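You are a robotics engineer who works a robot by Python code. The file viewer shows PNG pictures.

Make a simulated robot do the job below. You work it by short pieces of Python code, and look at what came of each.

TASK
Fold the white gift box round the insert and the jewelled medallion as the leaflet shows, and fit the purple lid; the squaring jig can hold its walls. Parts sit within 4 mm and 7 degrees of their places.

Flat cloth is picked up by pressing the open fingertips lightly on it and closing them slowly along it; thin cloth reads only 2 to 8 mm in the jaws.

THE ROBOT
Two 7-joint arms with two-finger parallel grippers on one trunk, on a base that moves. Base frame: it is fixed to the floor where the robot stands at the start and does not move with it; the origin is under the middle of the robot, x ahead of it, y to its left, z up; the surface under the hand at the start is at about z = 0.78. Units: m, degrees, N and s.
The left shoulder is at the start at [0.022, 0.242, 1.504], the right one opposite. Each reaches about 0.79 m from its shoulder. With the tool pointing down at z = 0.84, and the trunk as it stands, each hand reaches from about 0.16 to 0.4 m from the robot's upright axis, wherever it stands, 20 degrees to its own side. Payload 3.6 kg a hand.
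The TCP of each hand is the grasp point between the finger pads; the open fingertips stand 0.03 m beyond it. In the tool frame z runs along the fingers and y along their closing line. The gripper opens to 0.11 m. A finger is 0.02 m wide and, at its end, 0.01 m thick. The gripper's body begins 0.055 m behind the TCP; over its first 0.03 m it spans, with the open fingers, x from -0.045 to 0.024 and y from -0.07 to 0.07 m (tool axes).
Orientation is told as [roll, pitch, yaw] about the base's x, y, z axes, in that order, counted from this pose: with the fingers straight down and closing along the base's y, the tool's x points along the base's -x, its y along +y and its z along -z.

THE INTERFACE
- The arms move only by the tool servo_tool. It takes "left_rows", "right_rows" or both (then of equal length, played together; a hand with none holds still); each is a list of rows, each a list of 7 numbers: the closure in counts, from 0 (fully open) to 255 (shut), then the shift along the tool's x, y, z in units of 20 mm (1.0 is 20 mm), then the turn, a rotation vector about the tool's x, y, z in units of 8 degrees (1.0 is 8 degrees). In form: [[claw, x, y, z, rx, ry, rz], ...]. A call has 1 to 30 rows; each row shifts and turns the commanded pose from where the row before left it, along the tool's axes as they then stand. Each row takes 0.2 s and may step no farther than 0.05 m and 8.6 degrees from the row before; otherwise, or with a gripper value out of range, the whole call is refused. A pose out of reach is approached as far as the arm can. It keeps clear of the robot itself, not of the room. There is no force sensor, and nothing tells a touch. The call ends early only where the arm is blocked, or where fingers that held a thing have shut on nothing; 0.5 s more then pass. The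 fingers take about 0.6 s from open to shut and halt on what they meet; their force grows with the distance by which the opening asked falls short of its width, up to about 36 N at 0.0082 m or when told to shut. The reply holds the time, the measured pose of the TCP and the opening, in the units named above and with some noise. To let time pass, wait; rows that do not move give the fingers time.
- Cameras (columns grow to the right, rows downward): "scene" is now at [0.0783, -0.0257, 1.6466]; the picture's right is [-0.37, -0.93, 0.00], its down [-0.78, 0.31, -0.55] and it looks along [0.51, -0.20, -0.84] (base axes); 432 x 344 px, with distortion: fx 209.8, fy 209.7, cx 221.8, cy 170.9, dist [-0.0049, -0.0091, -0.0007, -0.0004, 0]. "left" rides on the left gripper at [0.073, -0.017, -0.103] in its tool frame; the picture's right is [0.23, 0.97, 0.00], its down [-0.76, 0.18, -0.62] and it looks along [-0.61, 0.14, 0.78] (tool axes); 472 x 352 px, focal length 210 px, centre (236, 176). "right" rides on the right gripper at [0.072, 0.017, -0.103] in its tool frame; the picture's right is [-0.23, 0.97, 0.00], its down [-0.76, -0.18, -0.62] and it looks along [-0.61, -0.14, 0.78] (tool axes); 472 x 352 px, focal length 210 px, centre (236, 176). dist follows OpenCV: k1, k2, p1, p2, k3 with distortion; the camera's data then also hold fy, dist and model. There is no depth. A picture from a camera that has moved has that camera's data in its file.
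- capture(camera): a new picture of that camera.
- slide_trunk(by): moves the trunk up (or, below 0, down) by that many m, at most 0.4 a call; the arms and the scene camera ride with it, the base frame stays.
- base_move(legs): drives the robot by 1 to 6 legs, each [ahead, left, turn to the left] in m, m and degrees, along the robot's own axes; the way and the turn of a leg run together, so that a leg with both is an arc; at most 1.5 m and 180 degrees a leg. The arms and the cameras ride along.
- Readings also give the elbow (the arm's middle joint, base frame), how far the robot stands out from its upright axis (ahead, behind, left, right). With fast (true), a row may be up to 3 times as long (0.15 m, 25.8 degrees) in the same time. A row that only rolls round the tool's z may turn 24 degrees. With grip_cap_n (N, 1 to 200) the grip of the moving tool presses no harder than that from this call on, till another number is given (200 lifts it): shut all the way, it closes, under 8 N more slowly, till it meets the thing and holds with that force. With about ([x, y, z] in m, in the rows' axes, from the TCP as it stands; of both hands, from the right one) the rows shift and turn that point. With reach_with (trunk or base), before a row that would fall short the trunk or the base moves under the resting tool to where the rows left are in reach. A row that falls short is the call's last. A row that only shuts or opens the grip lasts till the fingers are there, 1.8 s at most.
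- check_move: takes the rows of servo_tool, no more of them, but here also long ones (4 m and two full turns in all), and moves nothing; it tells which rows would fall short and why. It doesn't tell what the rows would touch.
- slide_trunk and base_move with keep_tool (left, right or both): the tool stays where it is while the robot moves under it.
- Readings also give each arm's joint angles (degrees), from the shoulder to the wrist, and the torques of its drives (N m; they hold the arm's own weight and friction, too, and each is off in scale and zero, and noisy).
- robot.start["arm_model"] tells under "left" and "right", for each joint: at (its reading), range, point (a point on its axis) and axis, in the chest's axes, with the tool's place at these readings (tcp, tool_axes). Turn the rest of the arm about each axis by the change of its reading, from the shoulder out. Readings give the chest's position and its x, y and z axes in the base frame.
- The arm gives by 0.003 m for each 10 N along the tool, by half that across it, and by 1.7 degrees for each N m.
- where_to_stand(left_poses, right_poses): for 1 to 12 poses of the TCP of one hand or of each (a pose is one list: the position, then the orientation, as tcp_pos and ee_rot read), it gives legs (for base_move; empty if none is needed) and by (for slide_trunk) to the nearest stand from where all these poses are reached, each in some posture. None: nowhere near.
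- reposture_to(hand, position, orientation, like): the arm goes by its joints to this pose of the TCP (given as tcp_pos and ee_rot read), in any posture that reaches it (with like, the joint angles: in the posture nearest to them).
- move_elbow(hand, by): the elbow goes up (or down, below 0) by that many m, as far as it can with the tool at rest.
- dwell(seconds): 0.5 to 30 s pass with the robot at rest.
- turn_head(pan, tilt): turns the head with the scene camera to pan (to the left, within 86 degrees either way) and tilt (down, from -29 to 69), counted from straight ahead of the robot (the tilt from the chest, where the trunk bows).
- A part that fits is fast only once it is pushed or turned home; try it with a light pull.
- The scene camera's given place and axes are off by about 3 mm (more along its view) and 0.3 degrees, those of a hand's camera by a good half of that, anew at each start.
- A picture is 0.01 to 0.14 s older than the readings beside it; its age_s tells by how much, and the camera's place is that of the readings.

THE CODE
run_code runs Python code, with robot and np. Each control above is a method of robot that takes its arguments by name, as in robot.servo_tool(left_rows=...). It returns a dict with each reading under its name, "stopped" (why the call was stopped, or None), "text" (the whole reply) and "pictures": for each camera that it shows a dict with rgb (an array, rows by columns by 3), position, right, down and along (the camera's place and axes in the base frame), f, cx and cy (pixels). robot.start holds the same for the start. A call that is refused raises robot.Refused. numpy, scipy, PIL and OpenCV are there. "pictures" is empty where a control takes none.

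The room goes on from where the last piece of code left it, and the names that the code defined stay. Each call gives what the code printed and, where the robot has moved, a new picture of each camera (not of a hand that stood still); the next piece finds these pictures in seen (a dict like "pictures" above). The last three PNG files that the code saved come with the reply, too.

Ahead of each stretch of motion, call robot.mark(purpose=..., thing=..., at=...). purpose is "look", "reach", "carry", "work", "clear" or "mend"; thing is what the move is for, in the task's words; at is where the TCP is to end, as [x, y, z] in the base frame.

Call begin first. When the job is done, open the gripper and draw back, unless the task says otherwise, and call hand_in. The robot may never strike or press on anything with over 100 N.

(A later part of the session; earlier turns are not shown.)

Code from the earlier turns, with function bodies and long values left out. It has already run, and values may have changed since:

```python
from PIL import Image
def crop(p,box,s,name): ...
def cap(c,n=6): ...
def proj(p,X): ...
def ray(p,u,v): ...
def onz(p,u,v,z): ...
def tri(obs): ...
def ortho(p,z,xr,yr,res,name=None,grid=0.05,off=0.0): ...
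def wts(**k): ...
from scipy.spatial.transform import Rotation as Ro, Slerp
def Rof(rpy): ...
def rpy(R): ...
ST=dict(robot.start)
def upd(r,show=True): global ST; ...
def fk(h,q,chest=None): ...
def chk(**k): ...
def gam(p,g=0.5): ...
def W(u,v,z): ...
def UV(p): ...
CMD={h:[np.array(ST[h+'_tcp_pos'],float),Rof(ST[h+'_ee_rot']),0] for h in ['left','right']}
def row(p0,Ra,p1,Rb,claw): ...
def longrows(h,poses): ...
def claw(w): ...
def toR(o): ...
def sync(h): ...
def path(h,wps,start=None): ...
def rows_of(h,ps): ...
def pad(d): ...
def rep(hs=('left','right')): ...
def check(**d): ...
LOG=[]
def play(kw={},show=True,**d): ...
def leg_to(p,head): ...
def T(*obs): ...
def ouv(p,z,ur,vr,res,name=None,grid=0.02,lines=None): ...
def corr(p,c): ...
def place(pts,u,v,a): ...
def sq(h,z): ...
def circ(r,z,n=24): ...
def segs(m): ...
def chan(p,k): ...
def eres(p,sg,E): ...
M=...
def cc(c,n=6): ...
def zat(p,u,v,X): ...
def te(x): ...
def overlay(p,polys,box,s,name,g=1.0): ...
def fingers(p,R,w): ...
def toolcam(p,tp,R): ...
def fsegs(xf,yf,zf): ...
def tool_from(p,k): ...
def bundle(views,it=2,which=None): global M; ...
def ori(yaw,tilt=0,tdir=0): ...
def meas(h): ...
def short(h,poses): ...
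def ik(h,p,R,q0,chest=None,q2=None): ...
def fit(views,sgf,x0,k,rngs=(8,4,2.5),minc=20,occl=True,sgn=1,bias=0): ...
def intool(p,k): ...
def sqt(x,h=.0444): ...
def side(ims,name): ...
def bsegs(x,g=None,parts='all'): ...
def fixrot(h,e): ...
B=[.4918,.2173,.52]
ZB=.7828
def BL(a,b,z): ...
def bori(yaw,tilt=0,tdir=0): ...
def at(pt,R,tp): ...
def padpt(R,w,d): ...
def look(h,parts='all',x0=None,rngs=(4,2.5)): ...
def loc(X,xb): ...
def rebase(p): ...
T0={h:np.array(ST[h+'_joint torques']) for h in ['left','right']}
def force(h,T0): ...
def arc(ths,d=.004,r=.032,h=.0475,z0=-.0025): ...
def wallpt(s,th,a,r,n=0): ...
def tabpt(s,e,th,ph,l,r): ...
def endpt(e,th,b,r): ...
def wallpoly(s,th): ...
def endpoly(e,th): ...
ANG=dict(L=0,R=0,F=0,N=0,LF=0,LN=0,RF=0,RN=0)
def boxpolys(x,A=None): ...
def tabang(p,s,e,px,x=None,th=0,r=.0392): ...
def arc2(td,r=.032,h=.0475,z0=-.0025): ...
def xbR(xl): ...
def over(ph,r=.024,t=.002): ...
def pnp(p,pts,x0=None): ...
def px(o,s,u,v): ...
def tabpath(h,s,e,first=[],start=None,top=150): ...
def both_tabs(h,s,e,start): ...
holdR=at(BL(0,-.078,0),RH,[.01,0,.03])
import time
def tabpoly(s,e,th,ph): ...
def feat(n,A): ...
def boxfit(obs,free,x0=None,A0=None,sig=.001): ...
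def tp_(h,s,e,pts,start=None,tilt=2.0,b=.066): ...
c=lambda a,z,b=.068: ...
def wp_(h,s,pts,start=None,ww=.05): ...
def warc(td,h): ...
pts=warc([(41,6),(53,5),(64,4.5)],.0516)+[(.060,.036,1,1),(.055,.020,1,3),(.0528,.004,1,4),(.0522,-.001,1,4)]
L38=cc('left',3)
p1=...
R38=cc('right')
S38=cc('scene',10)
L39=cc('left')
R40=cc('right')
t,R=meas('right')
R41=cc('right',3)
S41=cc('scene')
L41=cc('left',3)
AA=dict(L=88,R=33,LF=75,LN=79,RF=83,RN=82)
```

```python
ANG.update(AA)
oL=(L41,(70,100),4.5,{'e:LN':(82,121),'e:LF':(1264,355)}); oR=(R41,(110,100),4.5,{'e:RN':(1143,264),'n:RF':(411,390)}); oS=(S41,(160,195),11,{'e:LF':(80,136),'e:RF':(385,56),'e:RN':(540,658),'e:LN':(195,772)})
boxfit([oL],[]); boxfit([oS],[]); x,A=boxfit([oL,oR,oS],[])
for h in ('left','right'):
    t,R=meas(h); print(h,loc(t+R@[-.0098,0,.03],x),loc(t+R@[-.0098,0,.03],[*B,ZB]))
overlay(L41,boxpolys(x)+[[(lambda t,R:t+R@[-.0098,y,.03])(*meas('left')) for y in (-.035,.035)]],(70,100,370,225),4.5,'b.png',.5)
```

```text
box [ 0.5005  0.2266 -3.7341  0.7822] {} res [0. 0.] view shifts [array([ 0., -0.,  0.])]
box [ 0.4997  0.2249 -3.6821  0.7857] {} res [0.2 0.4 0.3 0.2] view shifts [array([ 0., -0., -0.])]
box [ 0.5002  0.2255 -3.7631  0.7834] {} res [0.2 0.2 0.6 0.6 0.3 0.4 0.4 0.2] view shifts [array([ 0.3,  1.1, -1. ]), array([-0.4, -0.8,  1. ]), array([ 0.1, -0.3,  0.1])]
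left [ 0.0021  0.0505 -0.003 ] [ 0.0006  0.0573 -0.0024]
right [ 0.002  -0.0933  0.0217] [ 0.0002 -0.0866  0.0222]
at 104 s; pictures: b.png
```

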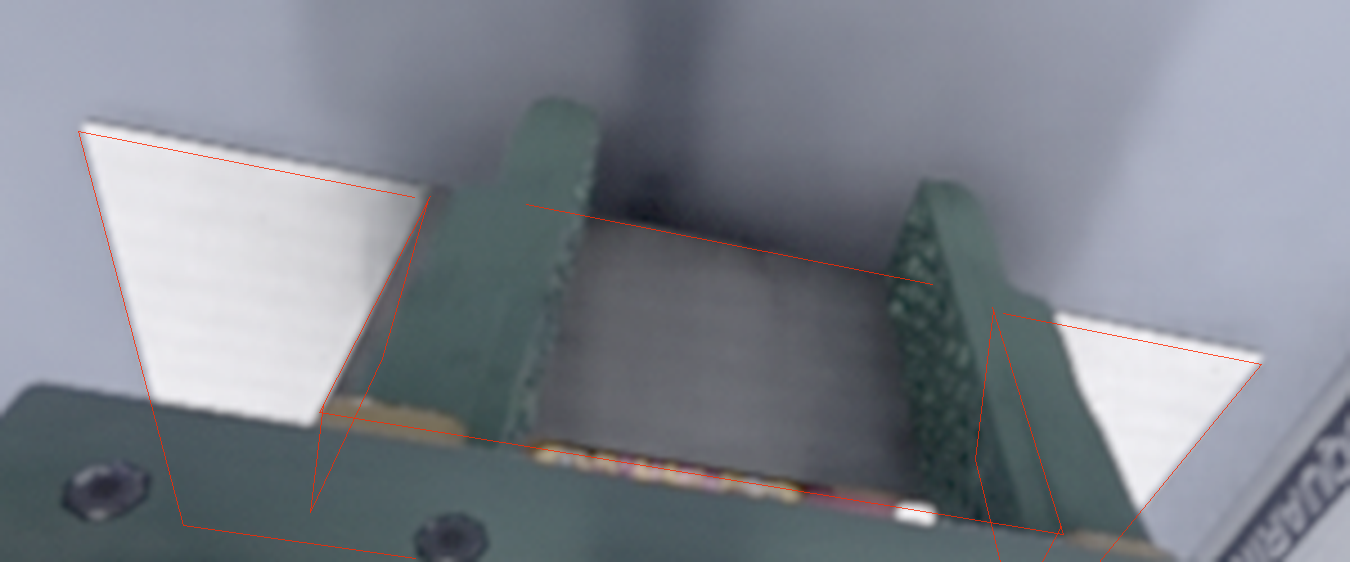

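```python
pts=warc([(41,6),(53,5),(64,4.5)],.049)+[(.058,.036,1,1),(.053,.020,1,3),(.0505,.005,1,4),(.0495,-.0004,1,4),(.043,-.0004,2,4)]
play(right=wp_('right',-1,pts)); print(force('left',T0),force('right',T0)); rep(['left'])
R42=cc('right',3); S42=cc('scene'); L42=cc('left',3)
ANG.update(L=87,R=87)
overlay(R42,boxpolys(x),(100,100,400,225),4.5,'a.png',.6)
overlay(L42,boxpolys(x),(70,100,370,225),4.5,'b.png',.6)
side([overlay(S42,[],(160,195,220,270),11,None,1),overlay(S42,boxpolys(x),(160,195,220,270),11,None,1)],'c.png')
```

```text
right uvz [0.4986 0.1623 0.8117] err mm [ 0.8 -1.5  0.1] rot [0.0, -4.0, 71.0] w 0.0495 q [6.2, -3.9, -27.8, 84.7, 148.0, 106.1, 88.7] elbow [0.247 0.01  1.03 ]
t 106.5 chest [0.178 0.216 1.339] stopped None
[0.5 8.6 0. ] [ -0.1 -11.4   5.1]
left uvz [0.5075 0.2854 0.8119] err mm [2.2 2.8 0.9] rot [-0.2, -3.3, -109.0] w 0.0498 q [18.9, 10.3, -49.1, 83.1, 53.2, -101.9, -17.1] elbow [0.301 0.495 1.046]
t 106.5 chest [0.178 0.216 1.339] stopped None
at 107 s; pictures: scene, right, a.png, b.png, c.png
```

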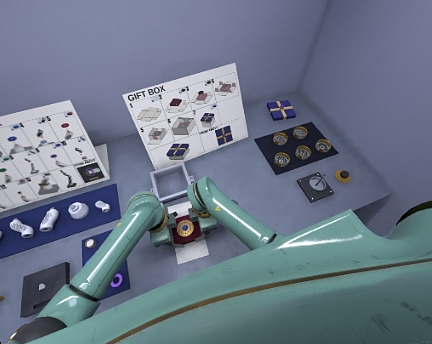

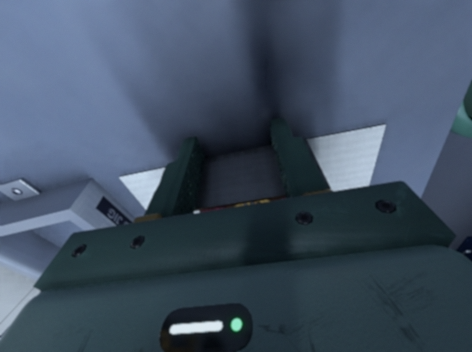

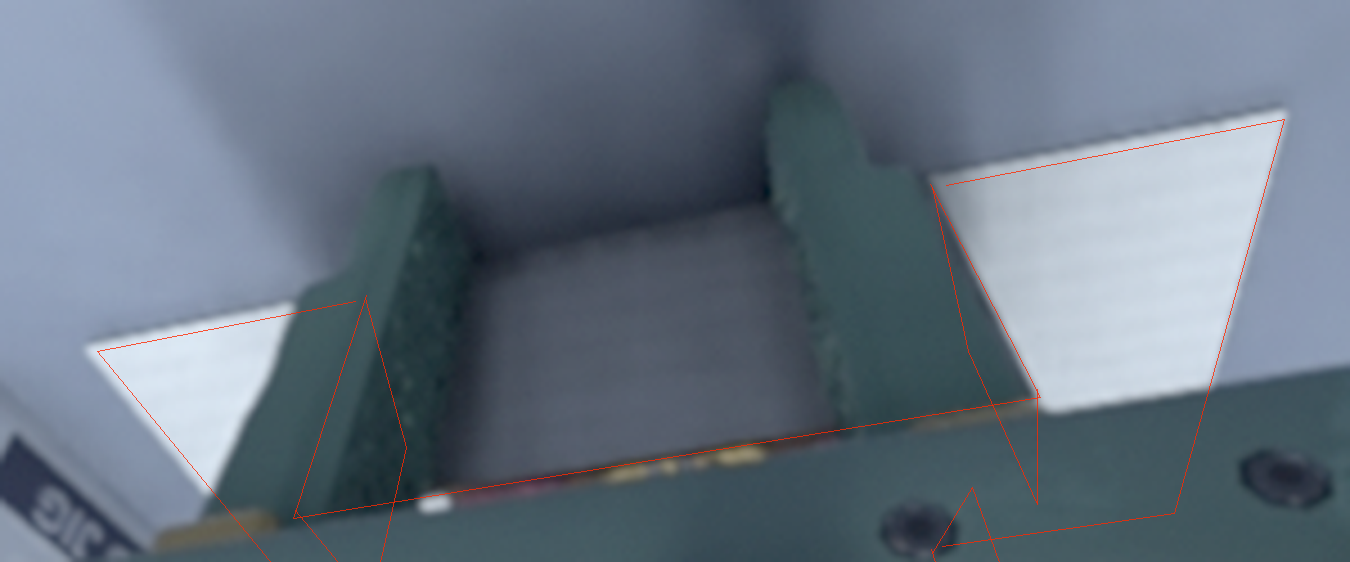

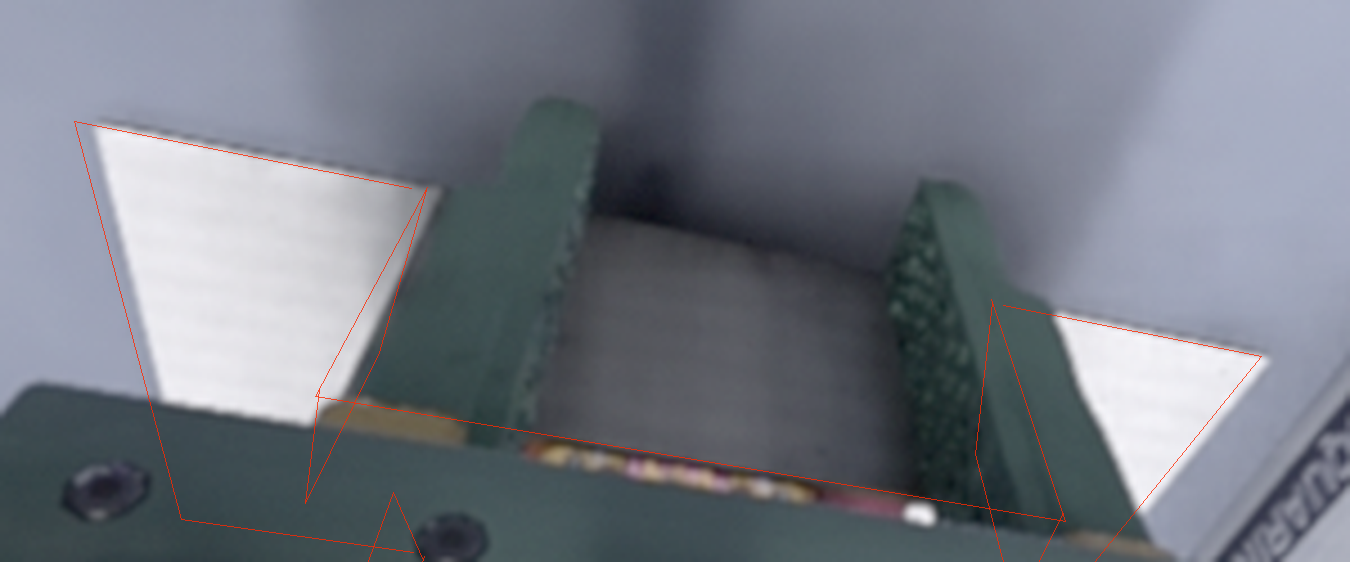

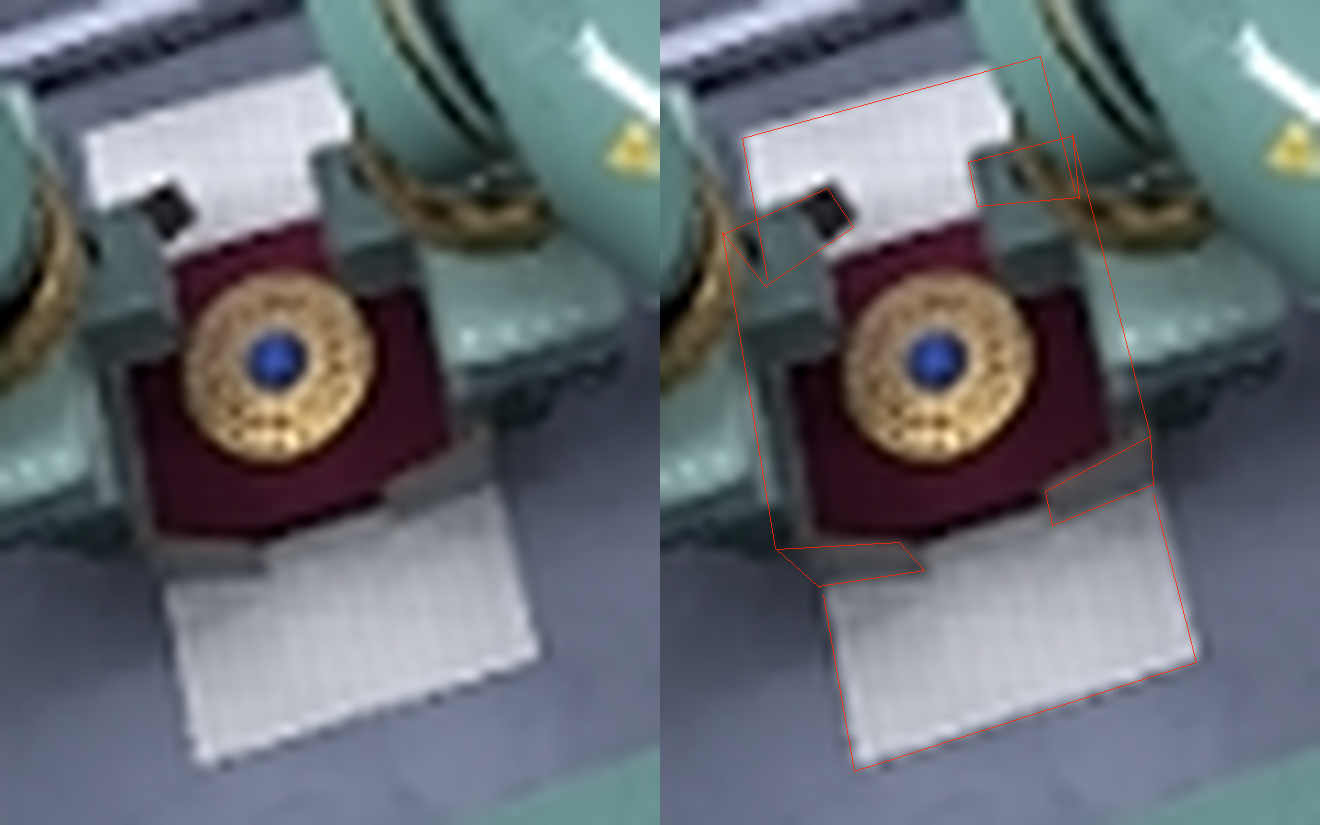

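```python
J=[M['ju'],M['jv'],M['ja']]; JZ=.8140
def carry(x0,wps):
    "both hands as one body: wps of (u,v,angle,dz,rows) for the box that now lies at x0"
    out={h:[] for h in CMD}; cur=np.array([x0[0],x0[1],x0[2],0.]); c0=W(x0[0],x0[1],0)
    for *q,n in wps:
        q=np.array(q,float)
        for i in range(1,n+1):
            s=cur+(q-cur)*i/n; Rz=Ro.from_euler('z',s[2]-x0[2],degrees=True).as_matrix()
            for h in CMD: out[h].append([W(s[0],s[1],s[3])+Rz@(CMD[h][0]-c0),Rz@CMD[h][1],CMD[h][2]])
        cur=q
    return out
x0=[.5017,.2250,-3.75]
d=carry(x0,[(*x0,.015,2),(.51,.225,-3,.048,2),(*J,.048,5),(*J,.031,2)])
print(check(**d))
print(short('left',[(W(J[0],J[1],.90),ori(-90)),(W(J[0],J[1],.82),ori(-90))]))
```

```text
True
left : row 2 (row 2: the arm is stretched; short by 0.066 m and 0.0 degrees; the last pose is in reach with the trunk moved by -0.15 m)
at 107 s; pictures: scene
```

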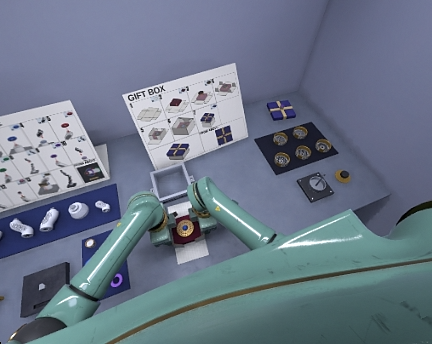

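```python
robot.mark(purpose='carry',thing='white gift box to the squaring jig',at=list(d['right'][-1][0]))
r=upd(robot.slide_trunk(by=-0.11,keep_tool='both')); rep()
R43=cc('right',3); S43=cc('scene'); L43=cc('left',3)
x=np.array([*x0,.7834])
overlay(R43,boxpolys(x),(100,100,400,225),4.5,'a.png',.6)
overlay(L43,boxpolys(x),(70,100,370,225),4.5,'b.png',.6)
```

```text
time: 108.7
left_tcp_pos: [0.5644, 0.1427, 0.8122]
left_ee_rot: [-0.1, -3.1, -109.1]
left_width: 0.0498
left_joint angles: [19.0, 10.0, -42.7, 107.5, 71.3, -137.3, 5.2]
left_joint torques: [8.02, -8.72, 0.13, 7.01, 1.55, 1.99, -0.03]
left_elbow: [0.43, 0.3973, 0.9306]
right_tcp_pos: [0.524, 0.0248, 0.8105]
right_ee_rot: [0.0, -3.8, 71.0]
right_width: 0.0495
right_joint angles: [14.2, 5.3, -38.8, 108.5, 139.4, 138.8, 84.0]
right_joint torques: [5.04, -7.34, -1.72, 5.36, 1.75, 0.01, 0.13]
right_elbow: [0.267, -0.1099, 0.9218]
trunk travel left (down, up): [-0.343, 0.42]
robot x, y, heading: [0.2124, 0.1646, -14.5]
stands out: [0.404, 0.318, 0.342, 0.32]
chest position: [0.2503, 0.1558, 1.2321]
chest axes: [[0.9619, -0.2505, -0.11], [0.252, 0.9677, -0.0001], [0.1064, -0.0276, 0.9939]]
head pan, tilt: [-21.5, 56.8]
left uvz [0.5072 0.2857 0.8122] err mm [1.9 3.1 1.2] rot [-0.1, -3.1, -109.1] w 0.0498 q [19.0, 10.0, -42.7, 107.5, 71.3, -137.3, 5.2] elbow [0.311 0.496 0.931]
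right uvz [0.4992 0.1613 0.8105] err mm [ 1.4 -2.5 -1.1] rot [0.0, -3.8, 71.0] w 0.0495 q [14.2, 5.3, -38.8, 108.5, 139.4, 138.8, 84.0] elbow [ 0.286 -0.036  0.922]
t 108.7 chest [0.201 0.216 1.232] stopped None
at 109 s; pictures: scene, a.png, b.png
```

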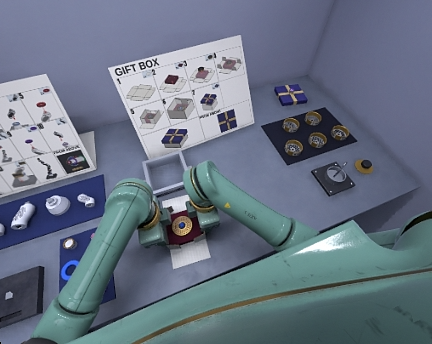

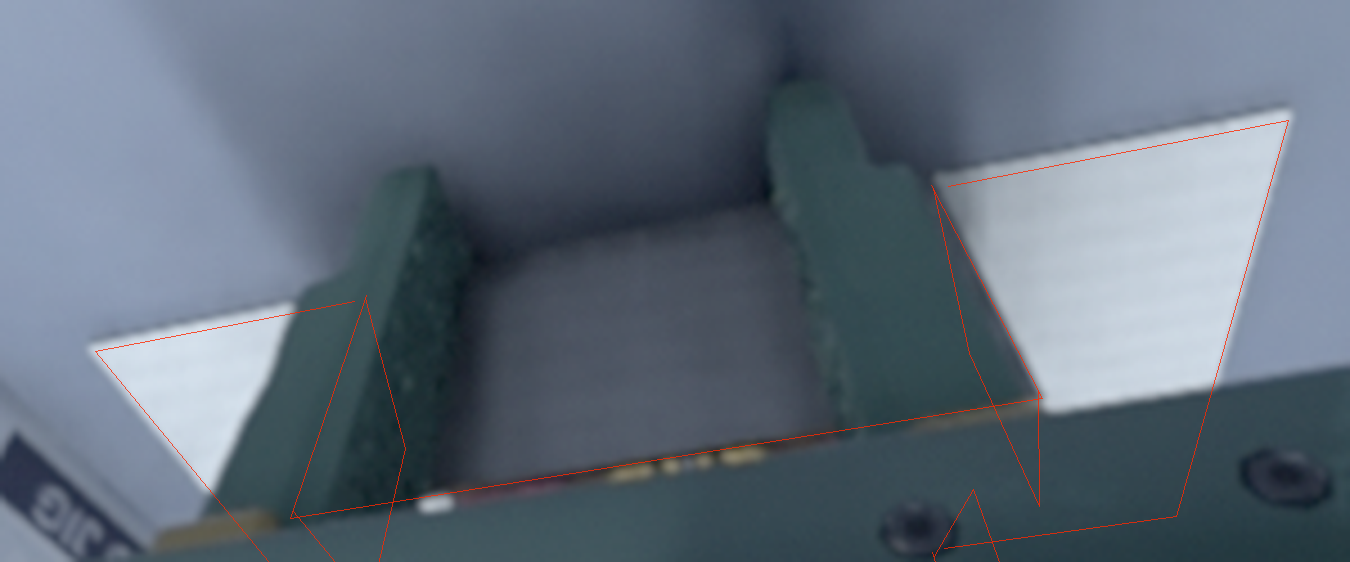

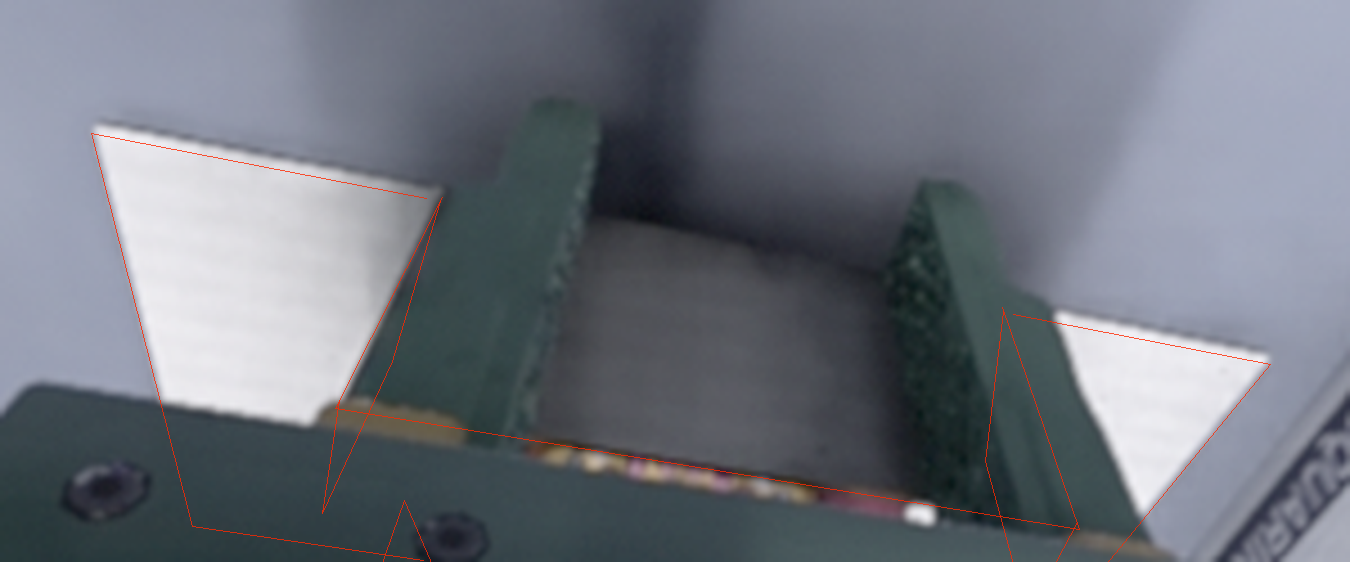

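```python
d=carry(x0,[(*x0,.003,1),(*x0,.018,3)])
play(**d); print(ST['left_joint torques'],ST['right_joint torques'])
R44=cc('right',3); L44=cc('left',3); x=np.array([*x0,.7834+.018])
overlay(R44,boxpolys(x),(100,100,400,225),4.5,'a.png',.6)
overlay(L44,boxpolys(x),(70,100,370,225),4.5,'b.png',.6)
```

```text
left uvz [0.5065 0.2829 0.8303] err mm [1.2 0.4 1.3] rot [-0.2, -3.7, -109.1] w 0.0498 q [19.8, 9.3, -42.0, 109.9, 76.9, -143.4, 10.5] elbow [0.311 0.491 0.934]
right uvz [0.4992 0.1641 0.8279] err mm [ 1.4  0.3 -1.7] rot [0.3, -4.4, 70.9] w 0.0495 q [16.2, 6.6, -40.2, 111.2, 138.8, 144.0, 83.2] elbow [ 0.3   -0.039  0.926]
t 110.0 chest [0.201 0.216 1.232] stopped None
[8.54, -4.3, 1.94, 5.96, 0.36, 0.28, 0.07] [5.73, -2.79, 0.54, 5.78, 0.4, -0.2, 0.09]
at 110 s; pictures: scene, right, left, a.png, b.png
```

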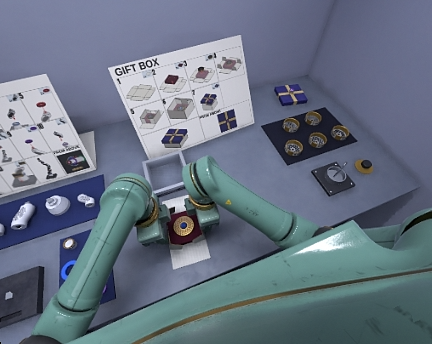

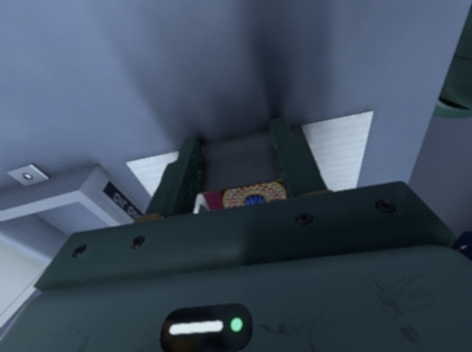

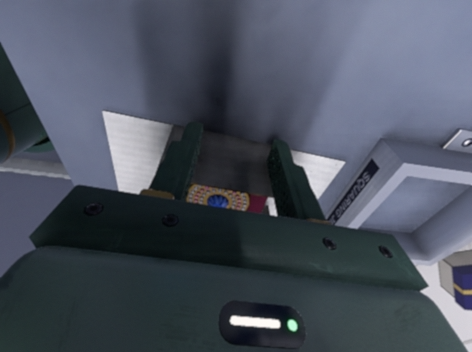

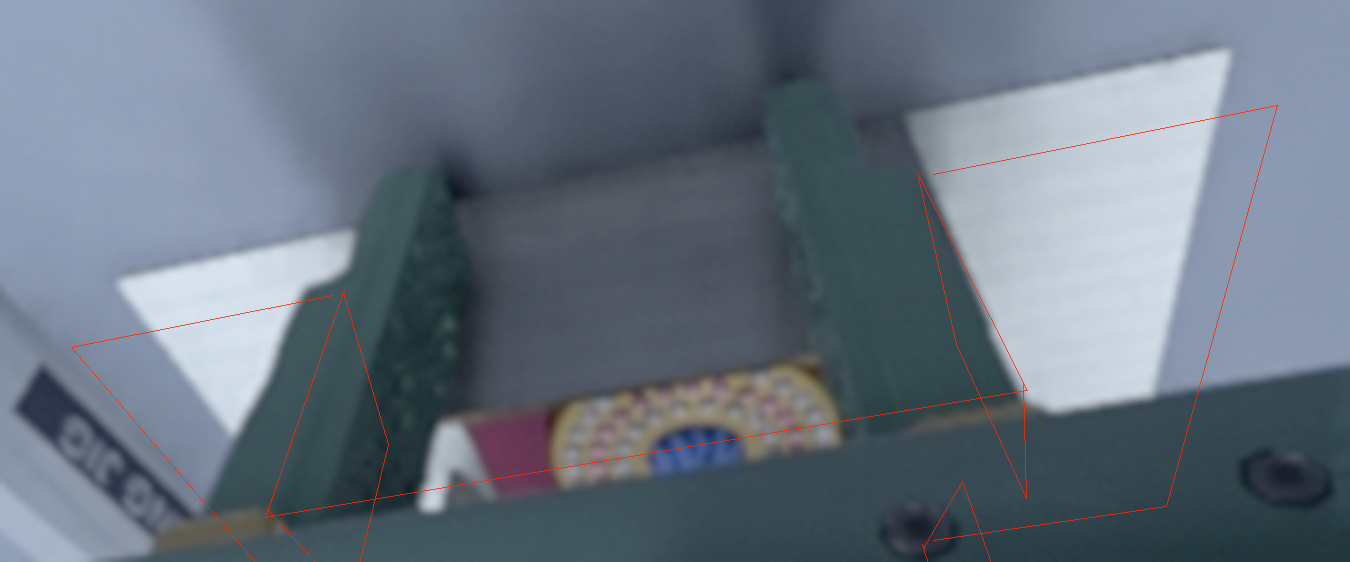

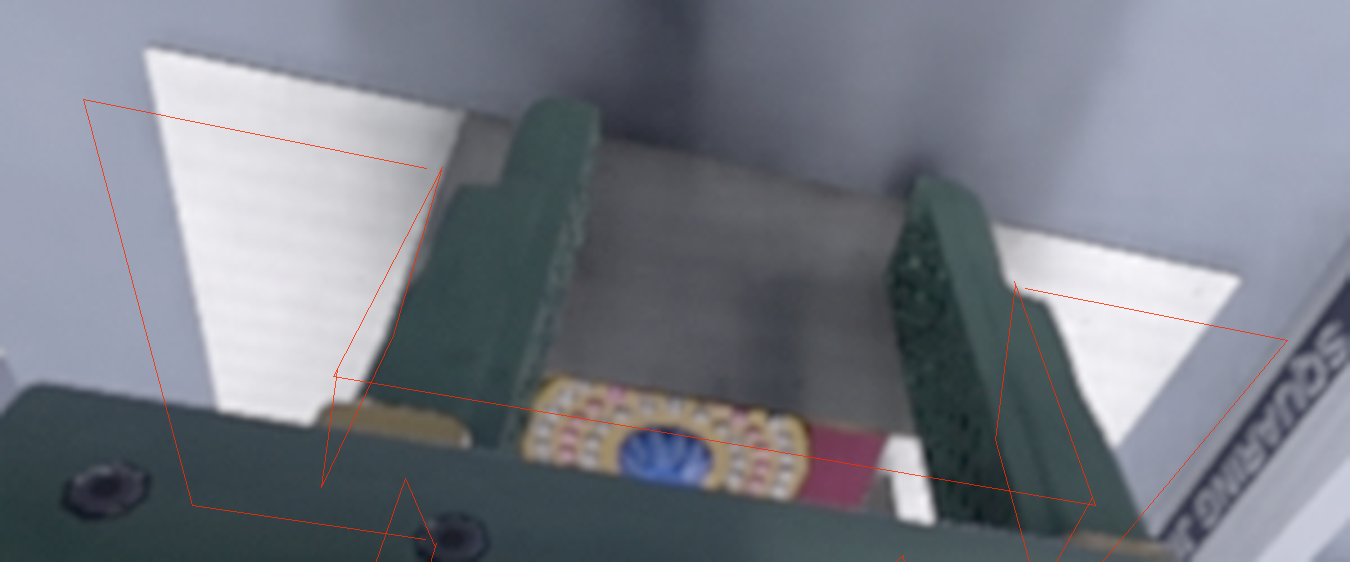

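```python
oL=(L44,(70,100),4.5,{'e:LN':(145,47),'e:LF':(1241,279),'n:LN':(466,111)}); oR=(R44,(100,100),4.5,{'e:RN':(1232,48),'e:RF':(116,279),'n:RN':(906,115)})
boxfit([oL],[],x0=[*x0,ZB]); boxfit([oR],[],x0=[*x0,ZB]); x,A=boxfit([oL,oR],[],x0=[*x0,ZB])
def wallang(p,s,pxl,x):
    best=[]
    for th in np.arange(30,125,.5):
        a,b=[proj(p,place(wallpt(s,th,q,.0493)+[0,0,x[3]],*x[:3])) for q in (-.04,.04)]; d=(b-a)/np.linalg.norm(b-a); best.append((abs(d[0]*(pxl-a)[1]-d[1]*(pxl-a)[0]),th))
    return min(best)[1]
xl,_=boxfit([oL],[],x0=x); xr,_=boxfit([oR],[],x0=x)
print(wallang(L44,1,px((70,100),4.5,850,428),xl),wallang(R44,-1,px((100,100),4.5,500,410),xr))
for l,c in LOG[4:14]: print(l['time'],UV(np.array(l['right_tcp_pos'])),l['right_width'],l['right_joint torques'])
S44=cc('scene',10)
side([overlay(S44,[],(150,185,225,275),9,None,.8),overlay(S44,boxpolys(x,dict(L=100,R=100))+list(place(sq(.0442,x[3]+.0175),*x[:3])),(150,185,225,275),9,None,.8)],'c.png')
```

```text
box [ 0.501   0.224  -3.9255  0.7823] {} res [0. 0. 0.] view shifts [array([-0.,  0., -0.])]
box [ 0.4998  0.2248 -3.9885  0.7837] {} res [0.4 0.2 0.5] view shifts [array([ 0., -0.,  0.])]
box [ 0.5004  0.2244 -3.9797  0.783 ] {} res [0.2 0.2 0.1 0.3 0.1 0.6] view shifts [array([ 0.6, -0.4, -0.6]), array([-0.6,  0.4,  0.6])]
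box [ 0.501   0.224  -3.9255  0.7823] {} res [0. 0. 0.] view shifts [array([0., 0., 0.])]
box [ 0.4998  0.2248 -3.9885  0.7837] {} res [0.4 0.2 0.5] view shifts [array([-0., -0.,  0.])]
102.5 94.5
20.8 [ 0.6563 -0.0022  0.8149] 0.0884 [11.19, -0.08, -1.4, 5.98, -0.03, -0.28, 0.22]
21.8 [ 0.6569 -0.0031  0.8306] 0.0883 [12.57, 0.37, -1.76, 5.89, -0.02, -0.18, 0.14]
24.9 [0.4915 0.2188 0.8242] 0.0883 [6.6, -4.66, 0.06, 5.94, 0.08, -0.25, 0.18]
25.9 [0.4921 0.2157 0.8166] 0.0883 [6.52, -4.64, -0.65, 4.92, 0.13, -0.37, 0.13]
27.1 [0.4906 0.2138 0.8438] 0.1041 [6.91, -4.57, -0.49, 6.03, -0.04, -0.24, 0.09]
29.5 [ 0.4211 -0.0248  0.8272] 0.0751 [2.26, 1.77, -0.13, 5.81, -0.03, -0.21, 0.17]
30.5 [ 0.4215 -0.0267  0.8123] 0.0663 [1.66, 1.76, 0.08, 5.78, 0.0, -0.23, 0.15]
31.4 [ 0.4217 -0.0266  0.814 ] 0.0532 [1.72, 1.45, -0.03, 5.98, 0.01, -0.27, 0.19]
35.4 [0.4913 0.2175 0.8355] 0.0532 [6.33, -4.78, -0.49, 6.07, 0.02, -0.15, 0.14]
36.3 [0.4917 0.2163 0.8321] 0.0532 [5.27, -4.3, -0.6, 3.61, 0.09, -0.22, 0.1]
at 110 s; pictures: c.png
```

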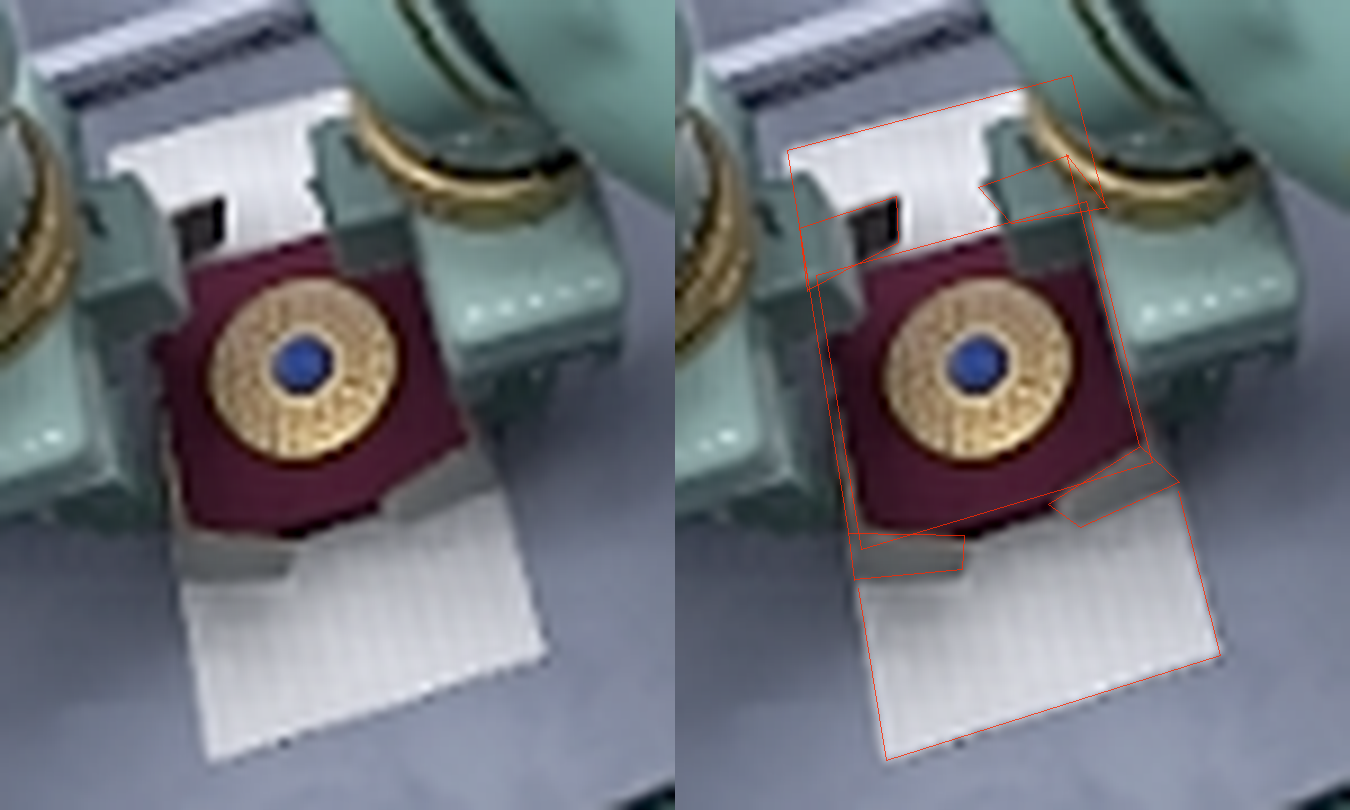

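```python
B[:]=[.4993,.2244,-3.95]
robot.mark(purpose='mend',thing='white gift box: new grip on the side walls',at=list(BL(0,-.062,.036)))
pl=wp_('left',1,[(.053,.013,1,4)])+wp_('left',1,[(.0525,.006,3,4)],ww=.11,start=wp_('left',1,[(.053,.013,1,4)])[-1])
pr=wp_('right',-1,[(.053,.015,1,4)])+wp_('right',-1,[(.053,.008,3,4)],ww=.11,start=wp_('right',-1,[(.053,.015,1,4)])[-1])
play(left=pl,right=pr); time.sleep(1.2)
R45=cc('right',4); L45=cc('left',4); S45=cc('scene'); ANG.update(L=53,R=50)
overlay(R45,boxpolys(x),(100,100,400,225),4.5,'a.png',.6)
overlay(L45,boxpolys(x),(70,100,370,225),4.5,'b.png',.6)
side([overlay(S45,[],(140,185,235,275),7,None,.8),overlay(S45,boxpolys(x)+list(place(sq(.0442,x[3]+.0175),*x[:3])),(140,185,235,275),7,None,.8)],'c.png')
```

```text
left uvz [0.5052 0.2902 0.8184] err mm [1.5 1.6 0.4] rot [-0.3, -3.8, -109.0] w 0.1101 q [18.9, 10.5, -42.0, 109.8, 74.6, -140.2, 7.7] elbow [0.307 0.495 0.931]
right uvz [0.4958 0.1597 0.8187] err mm [ 0.9 -0.  -1.3] rot [0.3, -4.4, 71.0] w 0.1096 q [14.7, 6.7, -39.4, 111.0, 139.5, 141.8, 83.5] elbow [ 0.291 -0.042  0.921]
t 111.7 chest [0.202 0.218 1.23 ] stopped None
at 112 s; pictures: scene, right, left, a.png, b.png, c.png
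```

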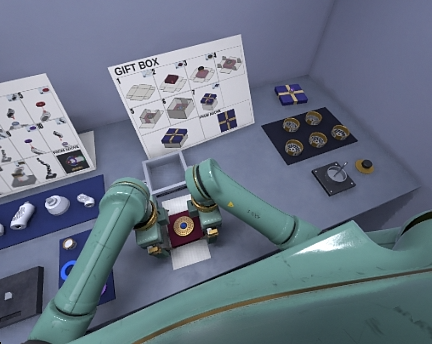

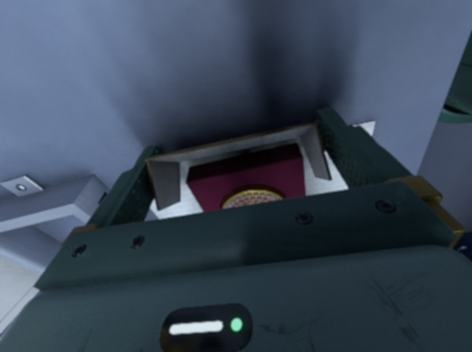

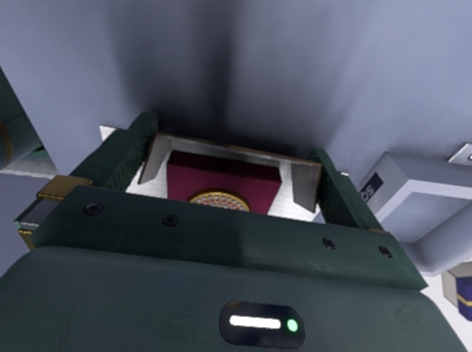

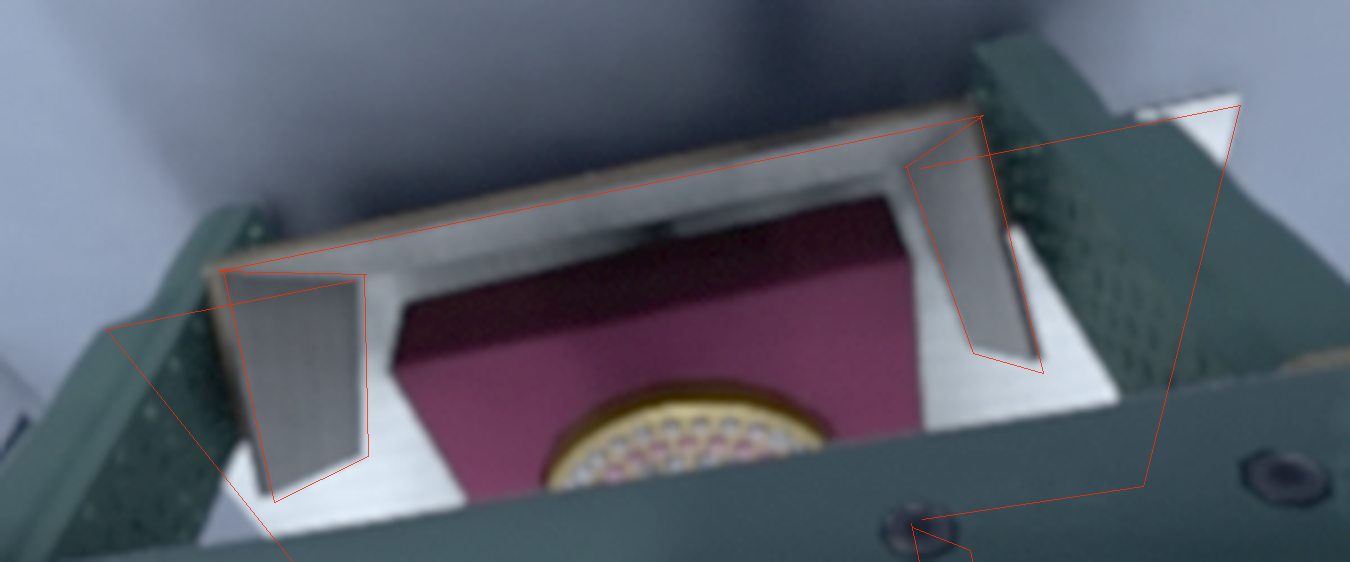

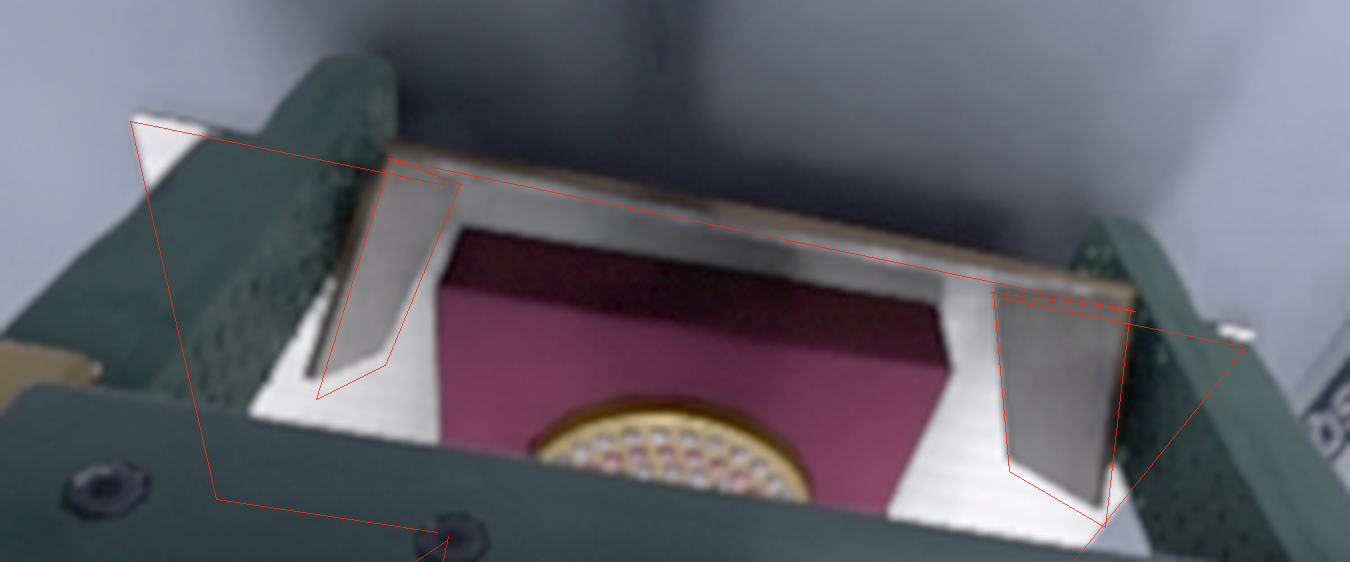

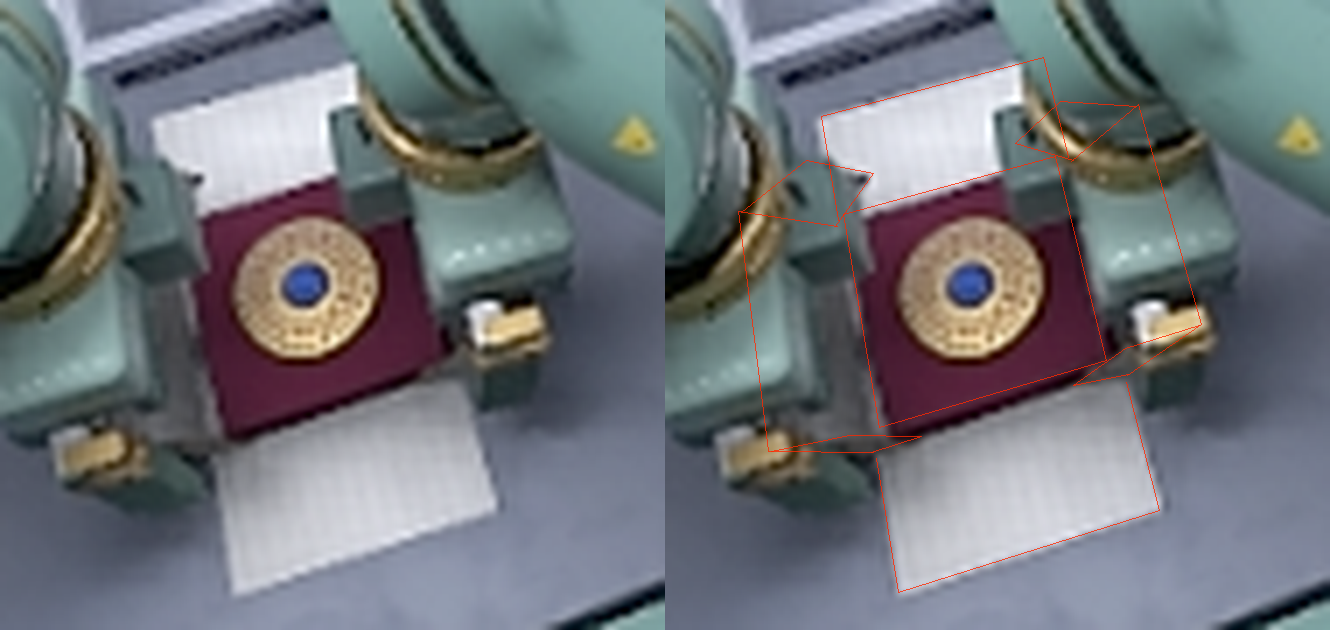

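```python
play(left=path('left',[(None,None,.092,1)]),right=path('right',[(None,None,.092,1)]))
R46=cc('right',3); L46=cc('left',3)
if all(.0935<ST[h+'_width']<.100 for h in CMD):
    x0=[.5002,.2244,-3.95]
    robot.mark(purpose='carry',thing='white gift box to the squaring jig',at=list(carry(x0,[(*J,.03,1)])['right'][-1][0]))
    play(**carry(x0,[(*x0,.003,1),(*x0,.018,2)]))
R47=cc('right',3); L47=cc('left',3)
def stack(ims,name):
    I=Image.new('RGB',(max(a.width for a in ims),sum(a.height for a in ims))); y=0
    for a in ims: I.paste(a,(0,y)); y+=a.height
    I.save(name)
stack([overlay(q,[],(100,100,400,225),4.5,None,.6) for q in (R46,R47)],'a.png')
stack([overlay(q,[],(70,100,370,225),4.5,None,.6) for q in (L46,L47)],'b.png')
```

```text
left uvz [0.5053 0.2902 0.8183] err mm [1.5 1.6 0.3] rot [-0.3, -3.8, -109.0] w 0.0961 q [19.0, 10.5, -42.0, 109.7, 74.6, -140.1, 7.6] elbow [0.307 0.495 0.931]
right uvz [0.496  0.1596 0.8185] err mm [ 1.2 -0.1 -1.5] rot [0.3, -4.4, 70.9] w 0.0962 q [14.7, 6.6, -39.3, 110.9, 139.5, 141.7, 83.5] elbow [ 0.291 -0.042  0.921]
t 112.5 chest [0.202 0.218 1.23 ] stopped None
left uvz [0.5035 0.2902 0.8357] err mm [-0.2  1.6 -0.3] rot [-0.3, -3.7, -109.0] w 0.0961 q [20.7, 11.0, -42.7, 112.0, 80.8, -145.8, 14.2] elbow [0.315 0.5   0.931]
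right uvz [0.4957 0.1595 0.8351] err mm [ 0.9 -0.2 -2.9] rot [0.3, -4.4, 71.0] w 0.0962 q [17.5, 8.2, -41.3, 113.3, 138.6, 147.4, 82.8] elbow [ 0.304 -0.053  0.929]
t 113.6 chest [0.202 0.218 1.23 ] stopped None
at 114 s; pictures: scene, right, left, a.png, b.png
```

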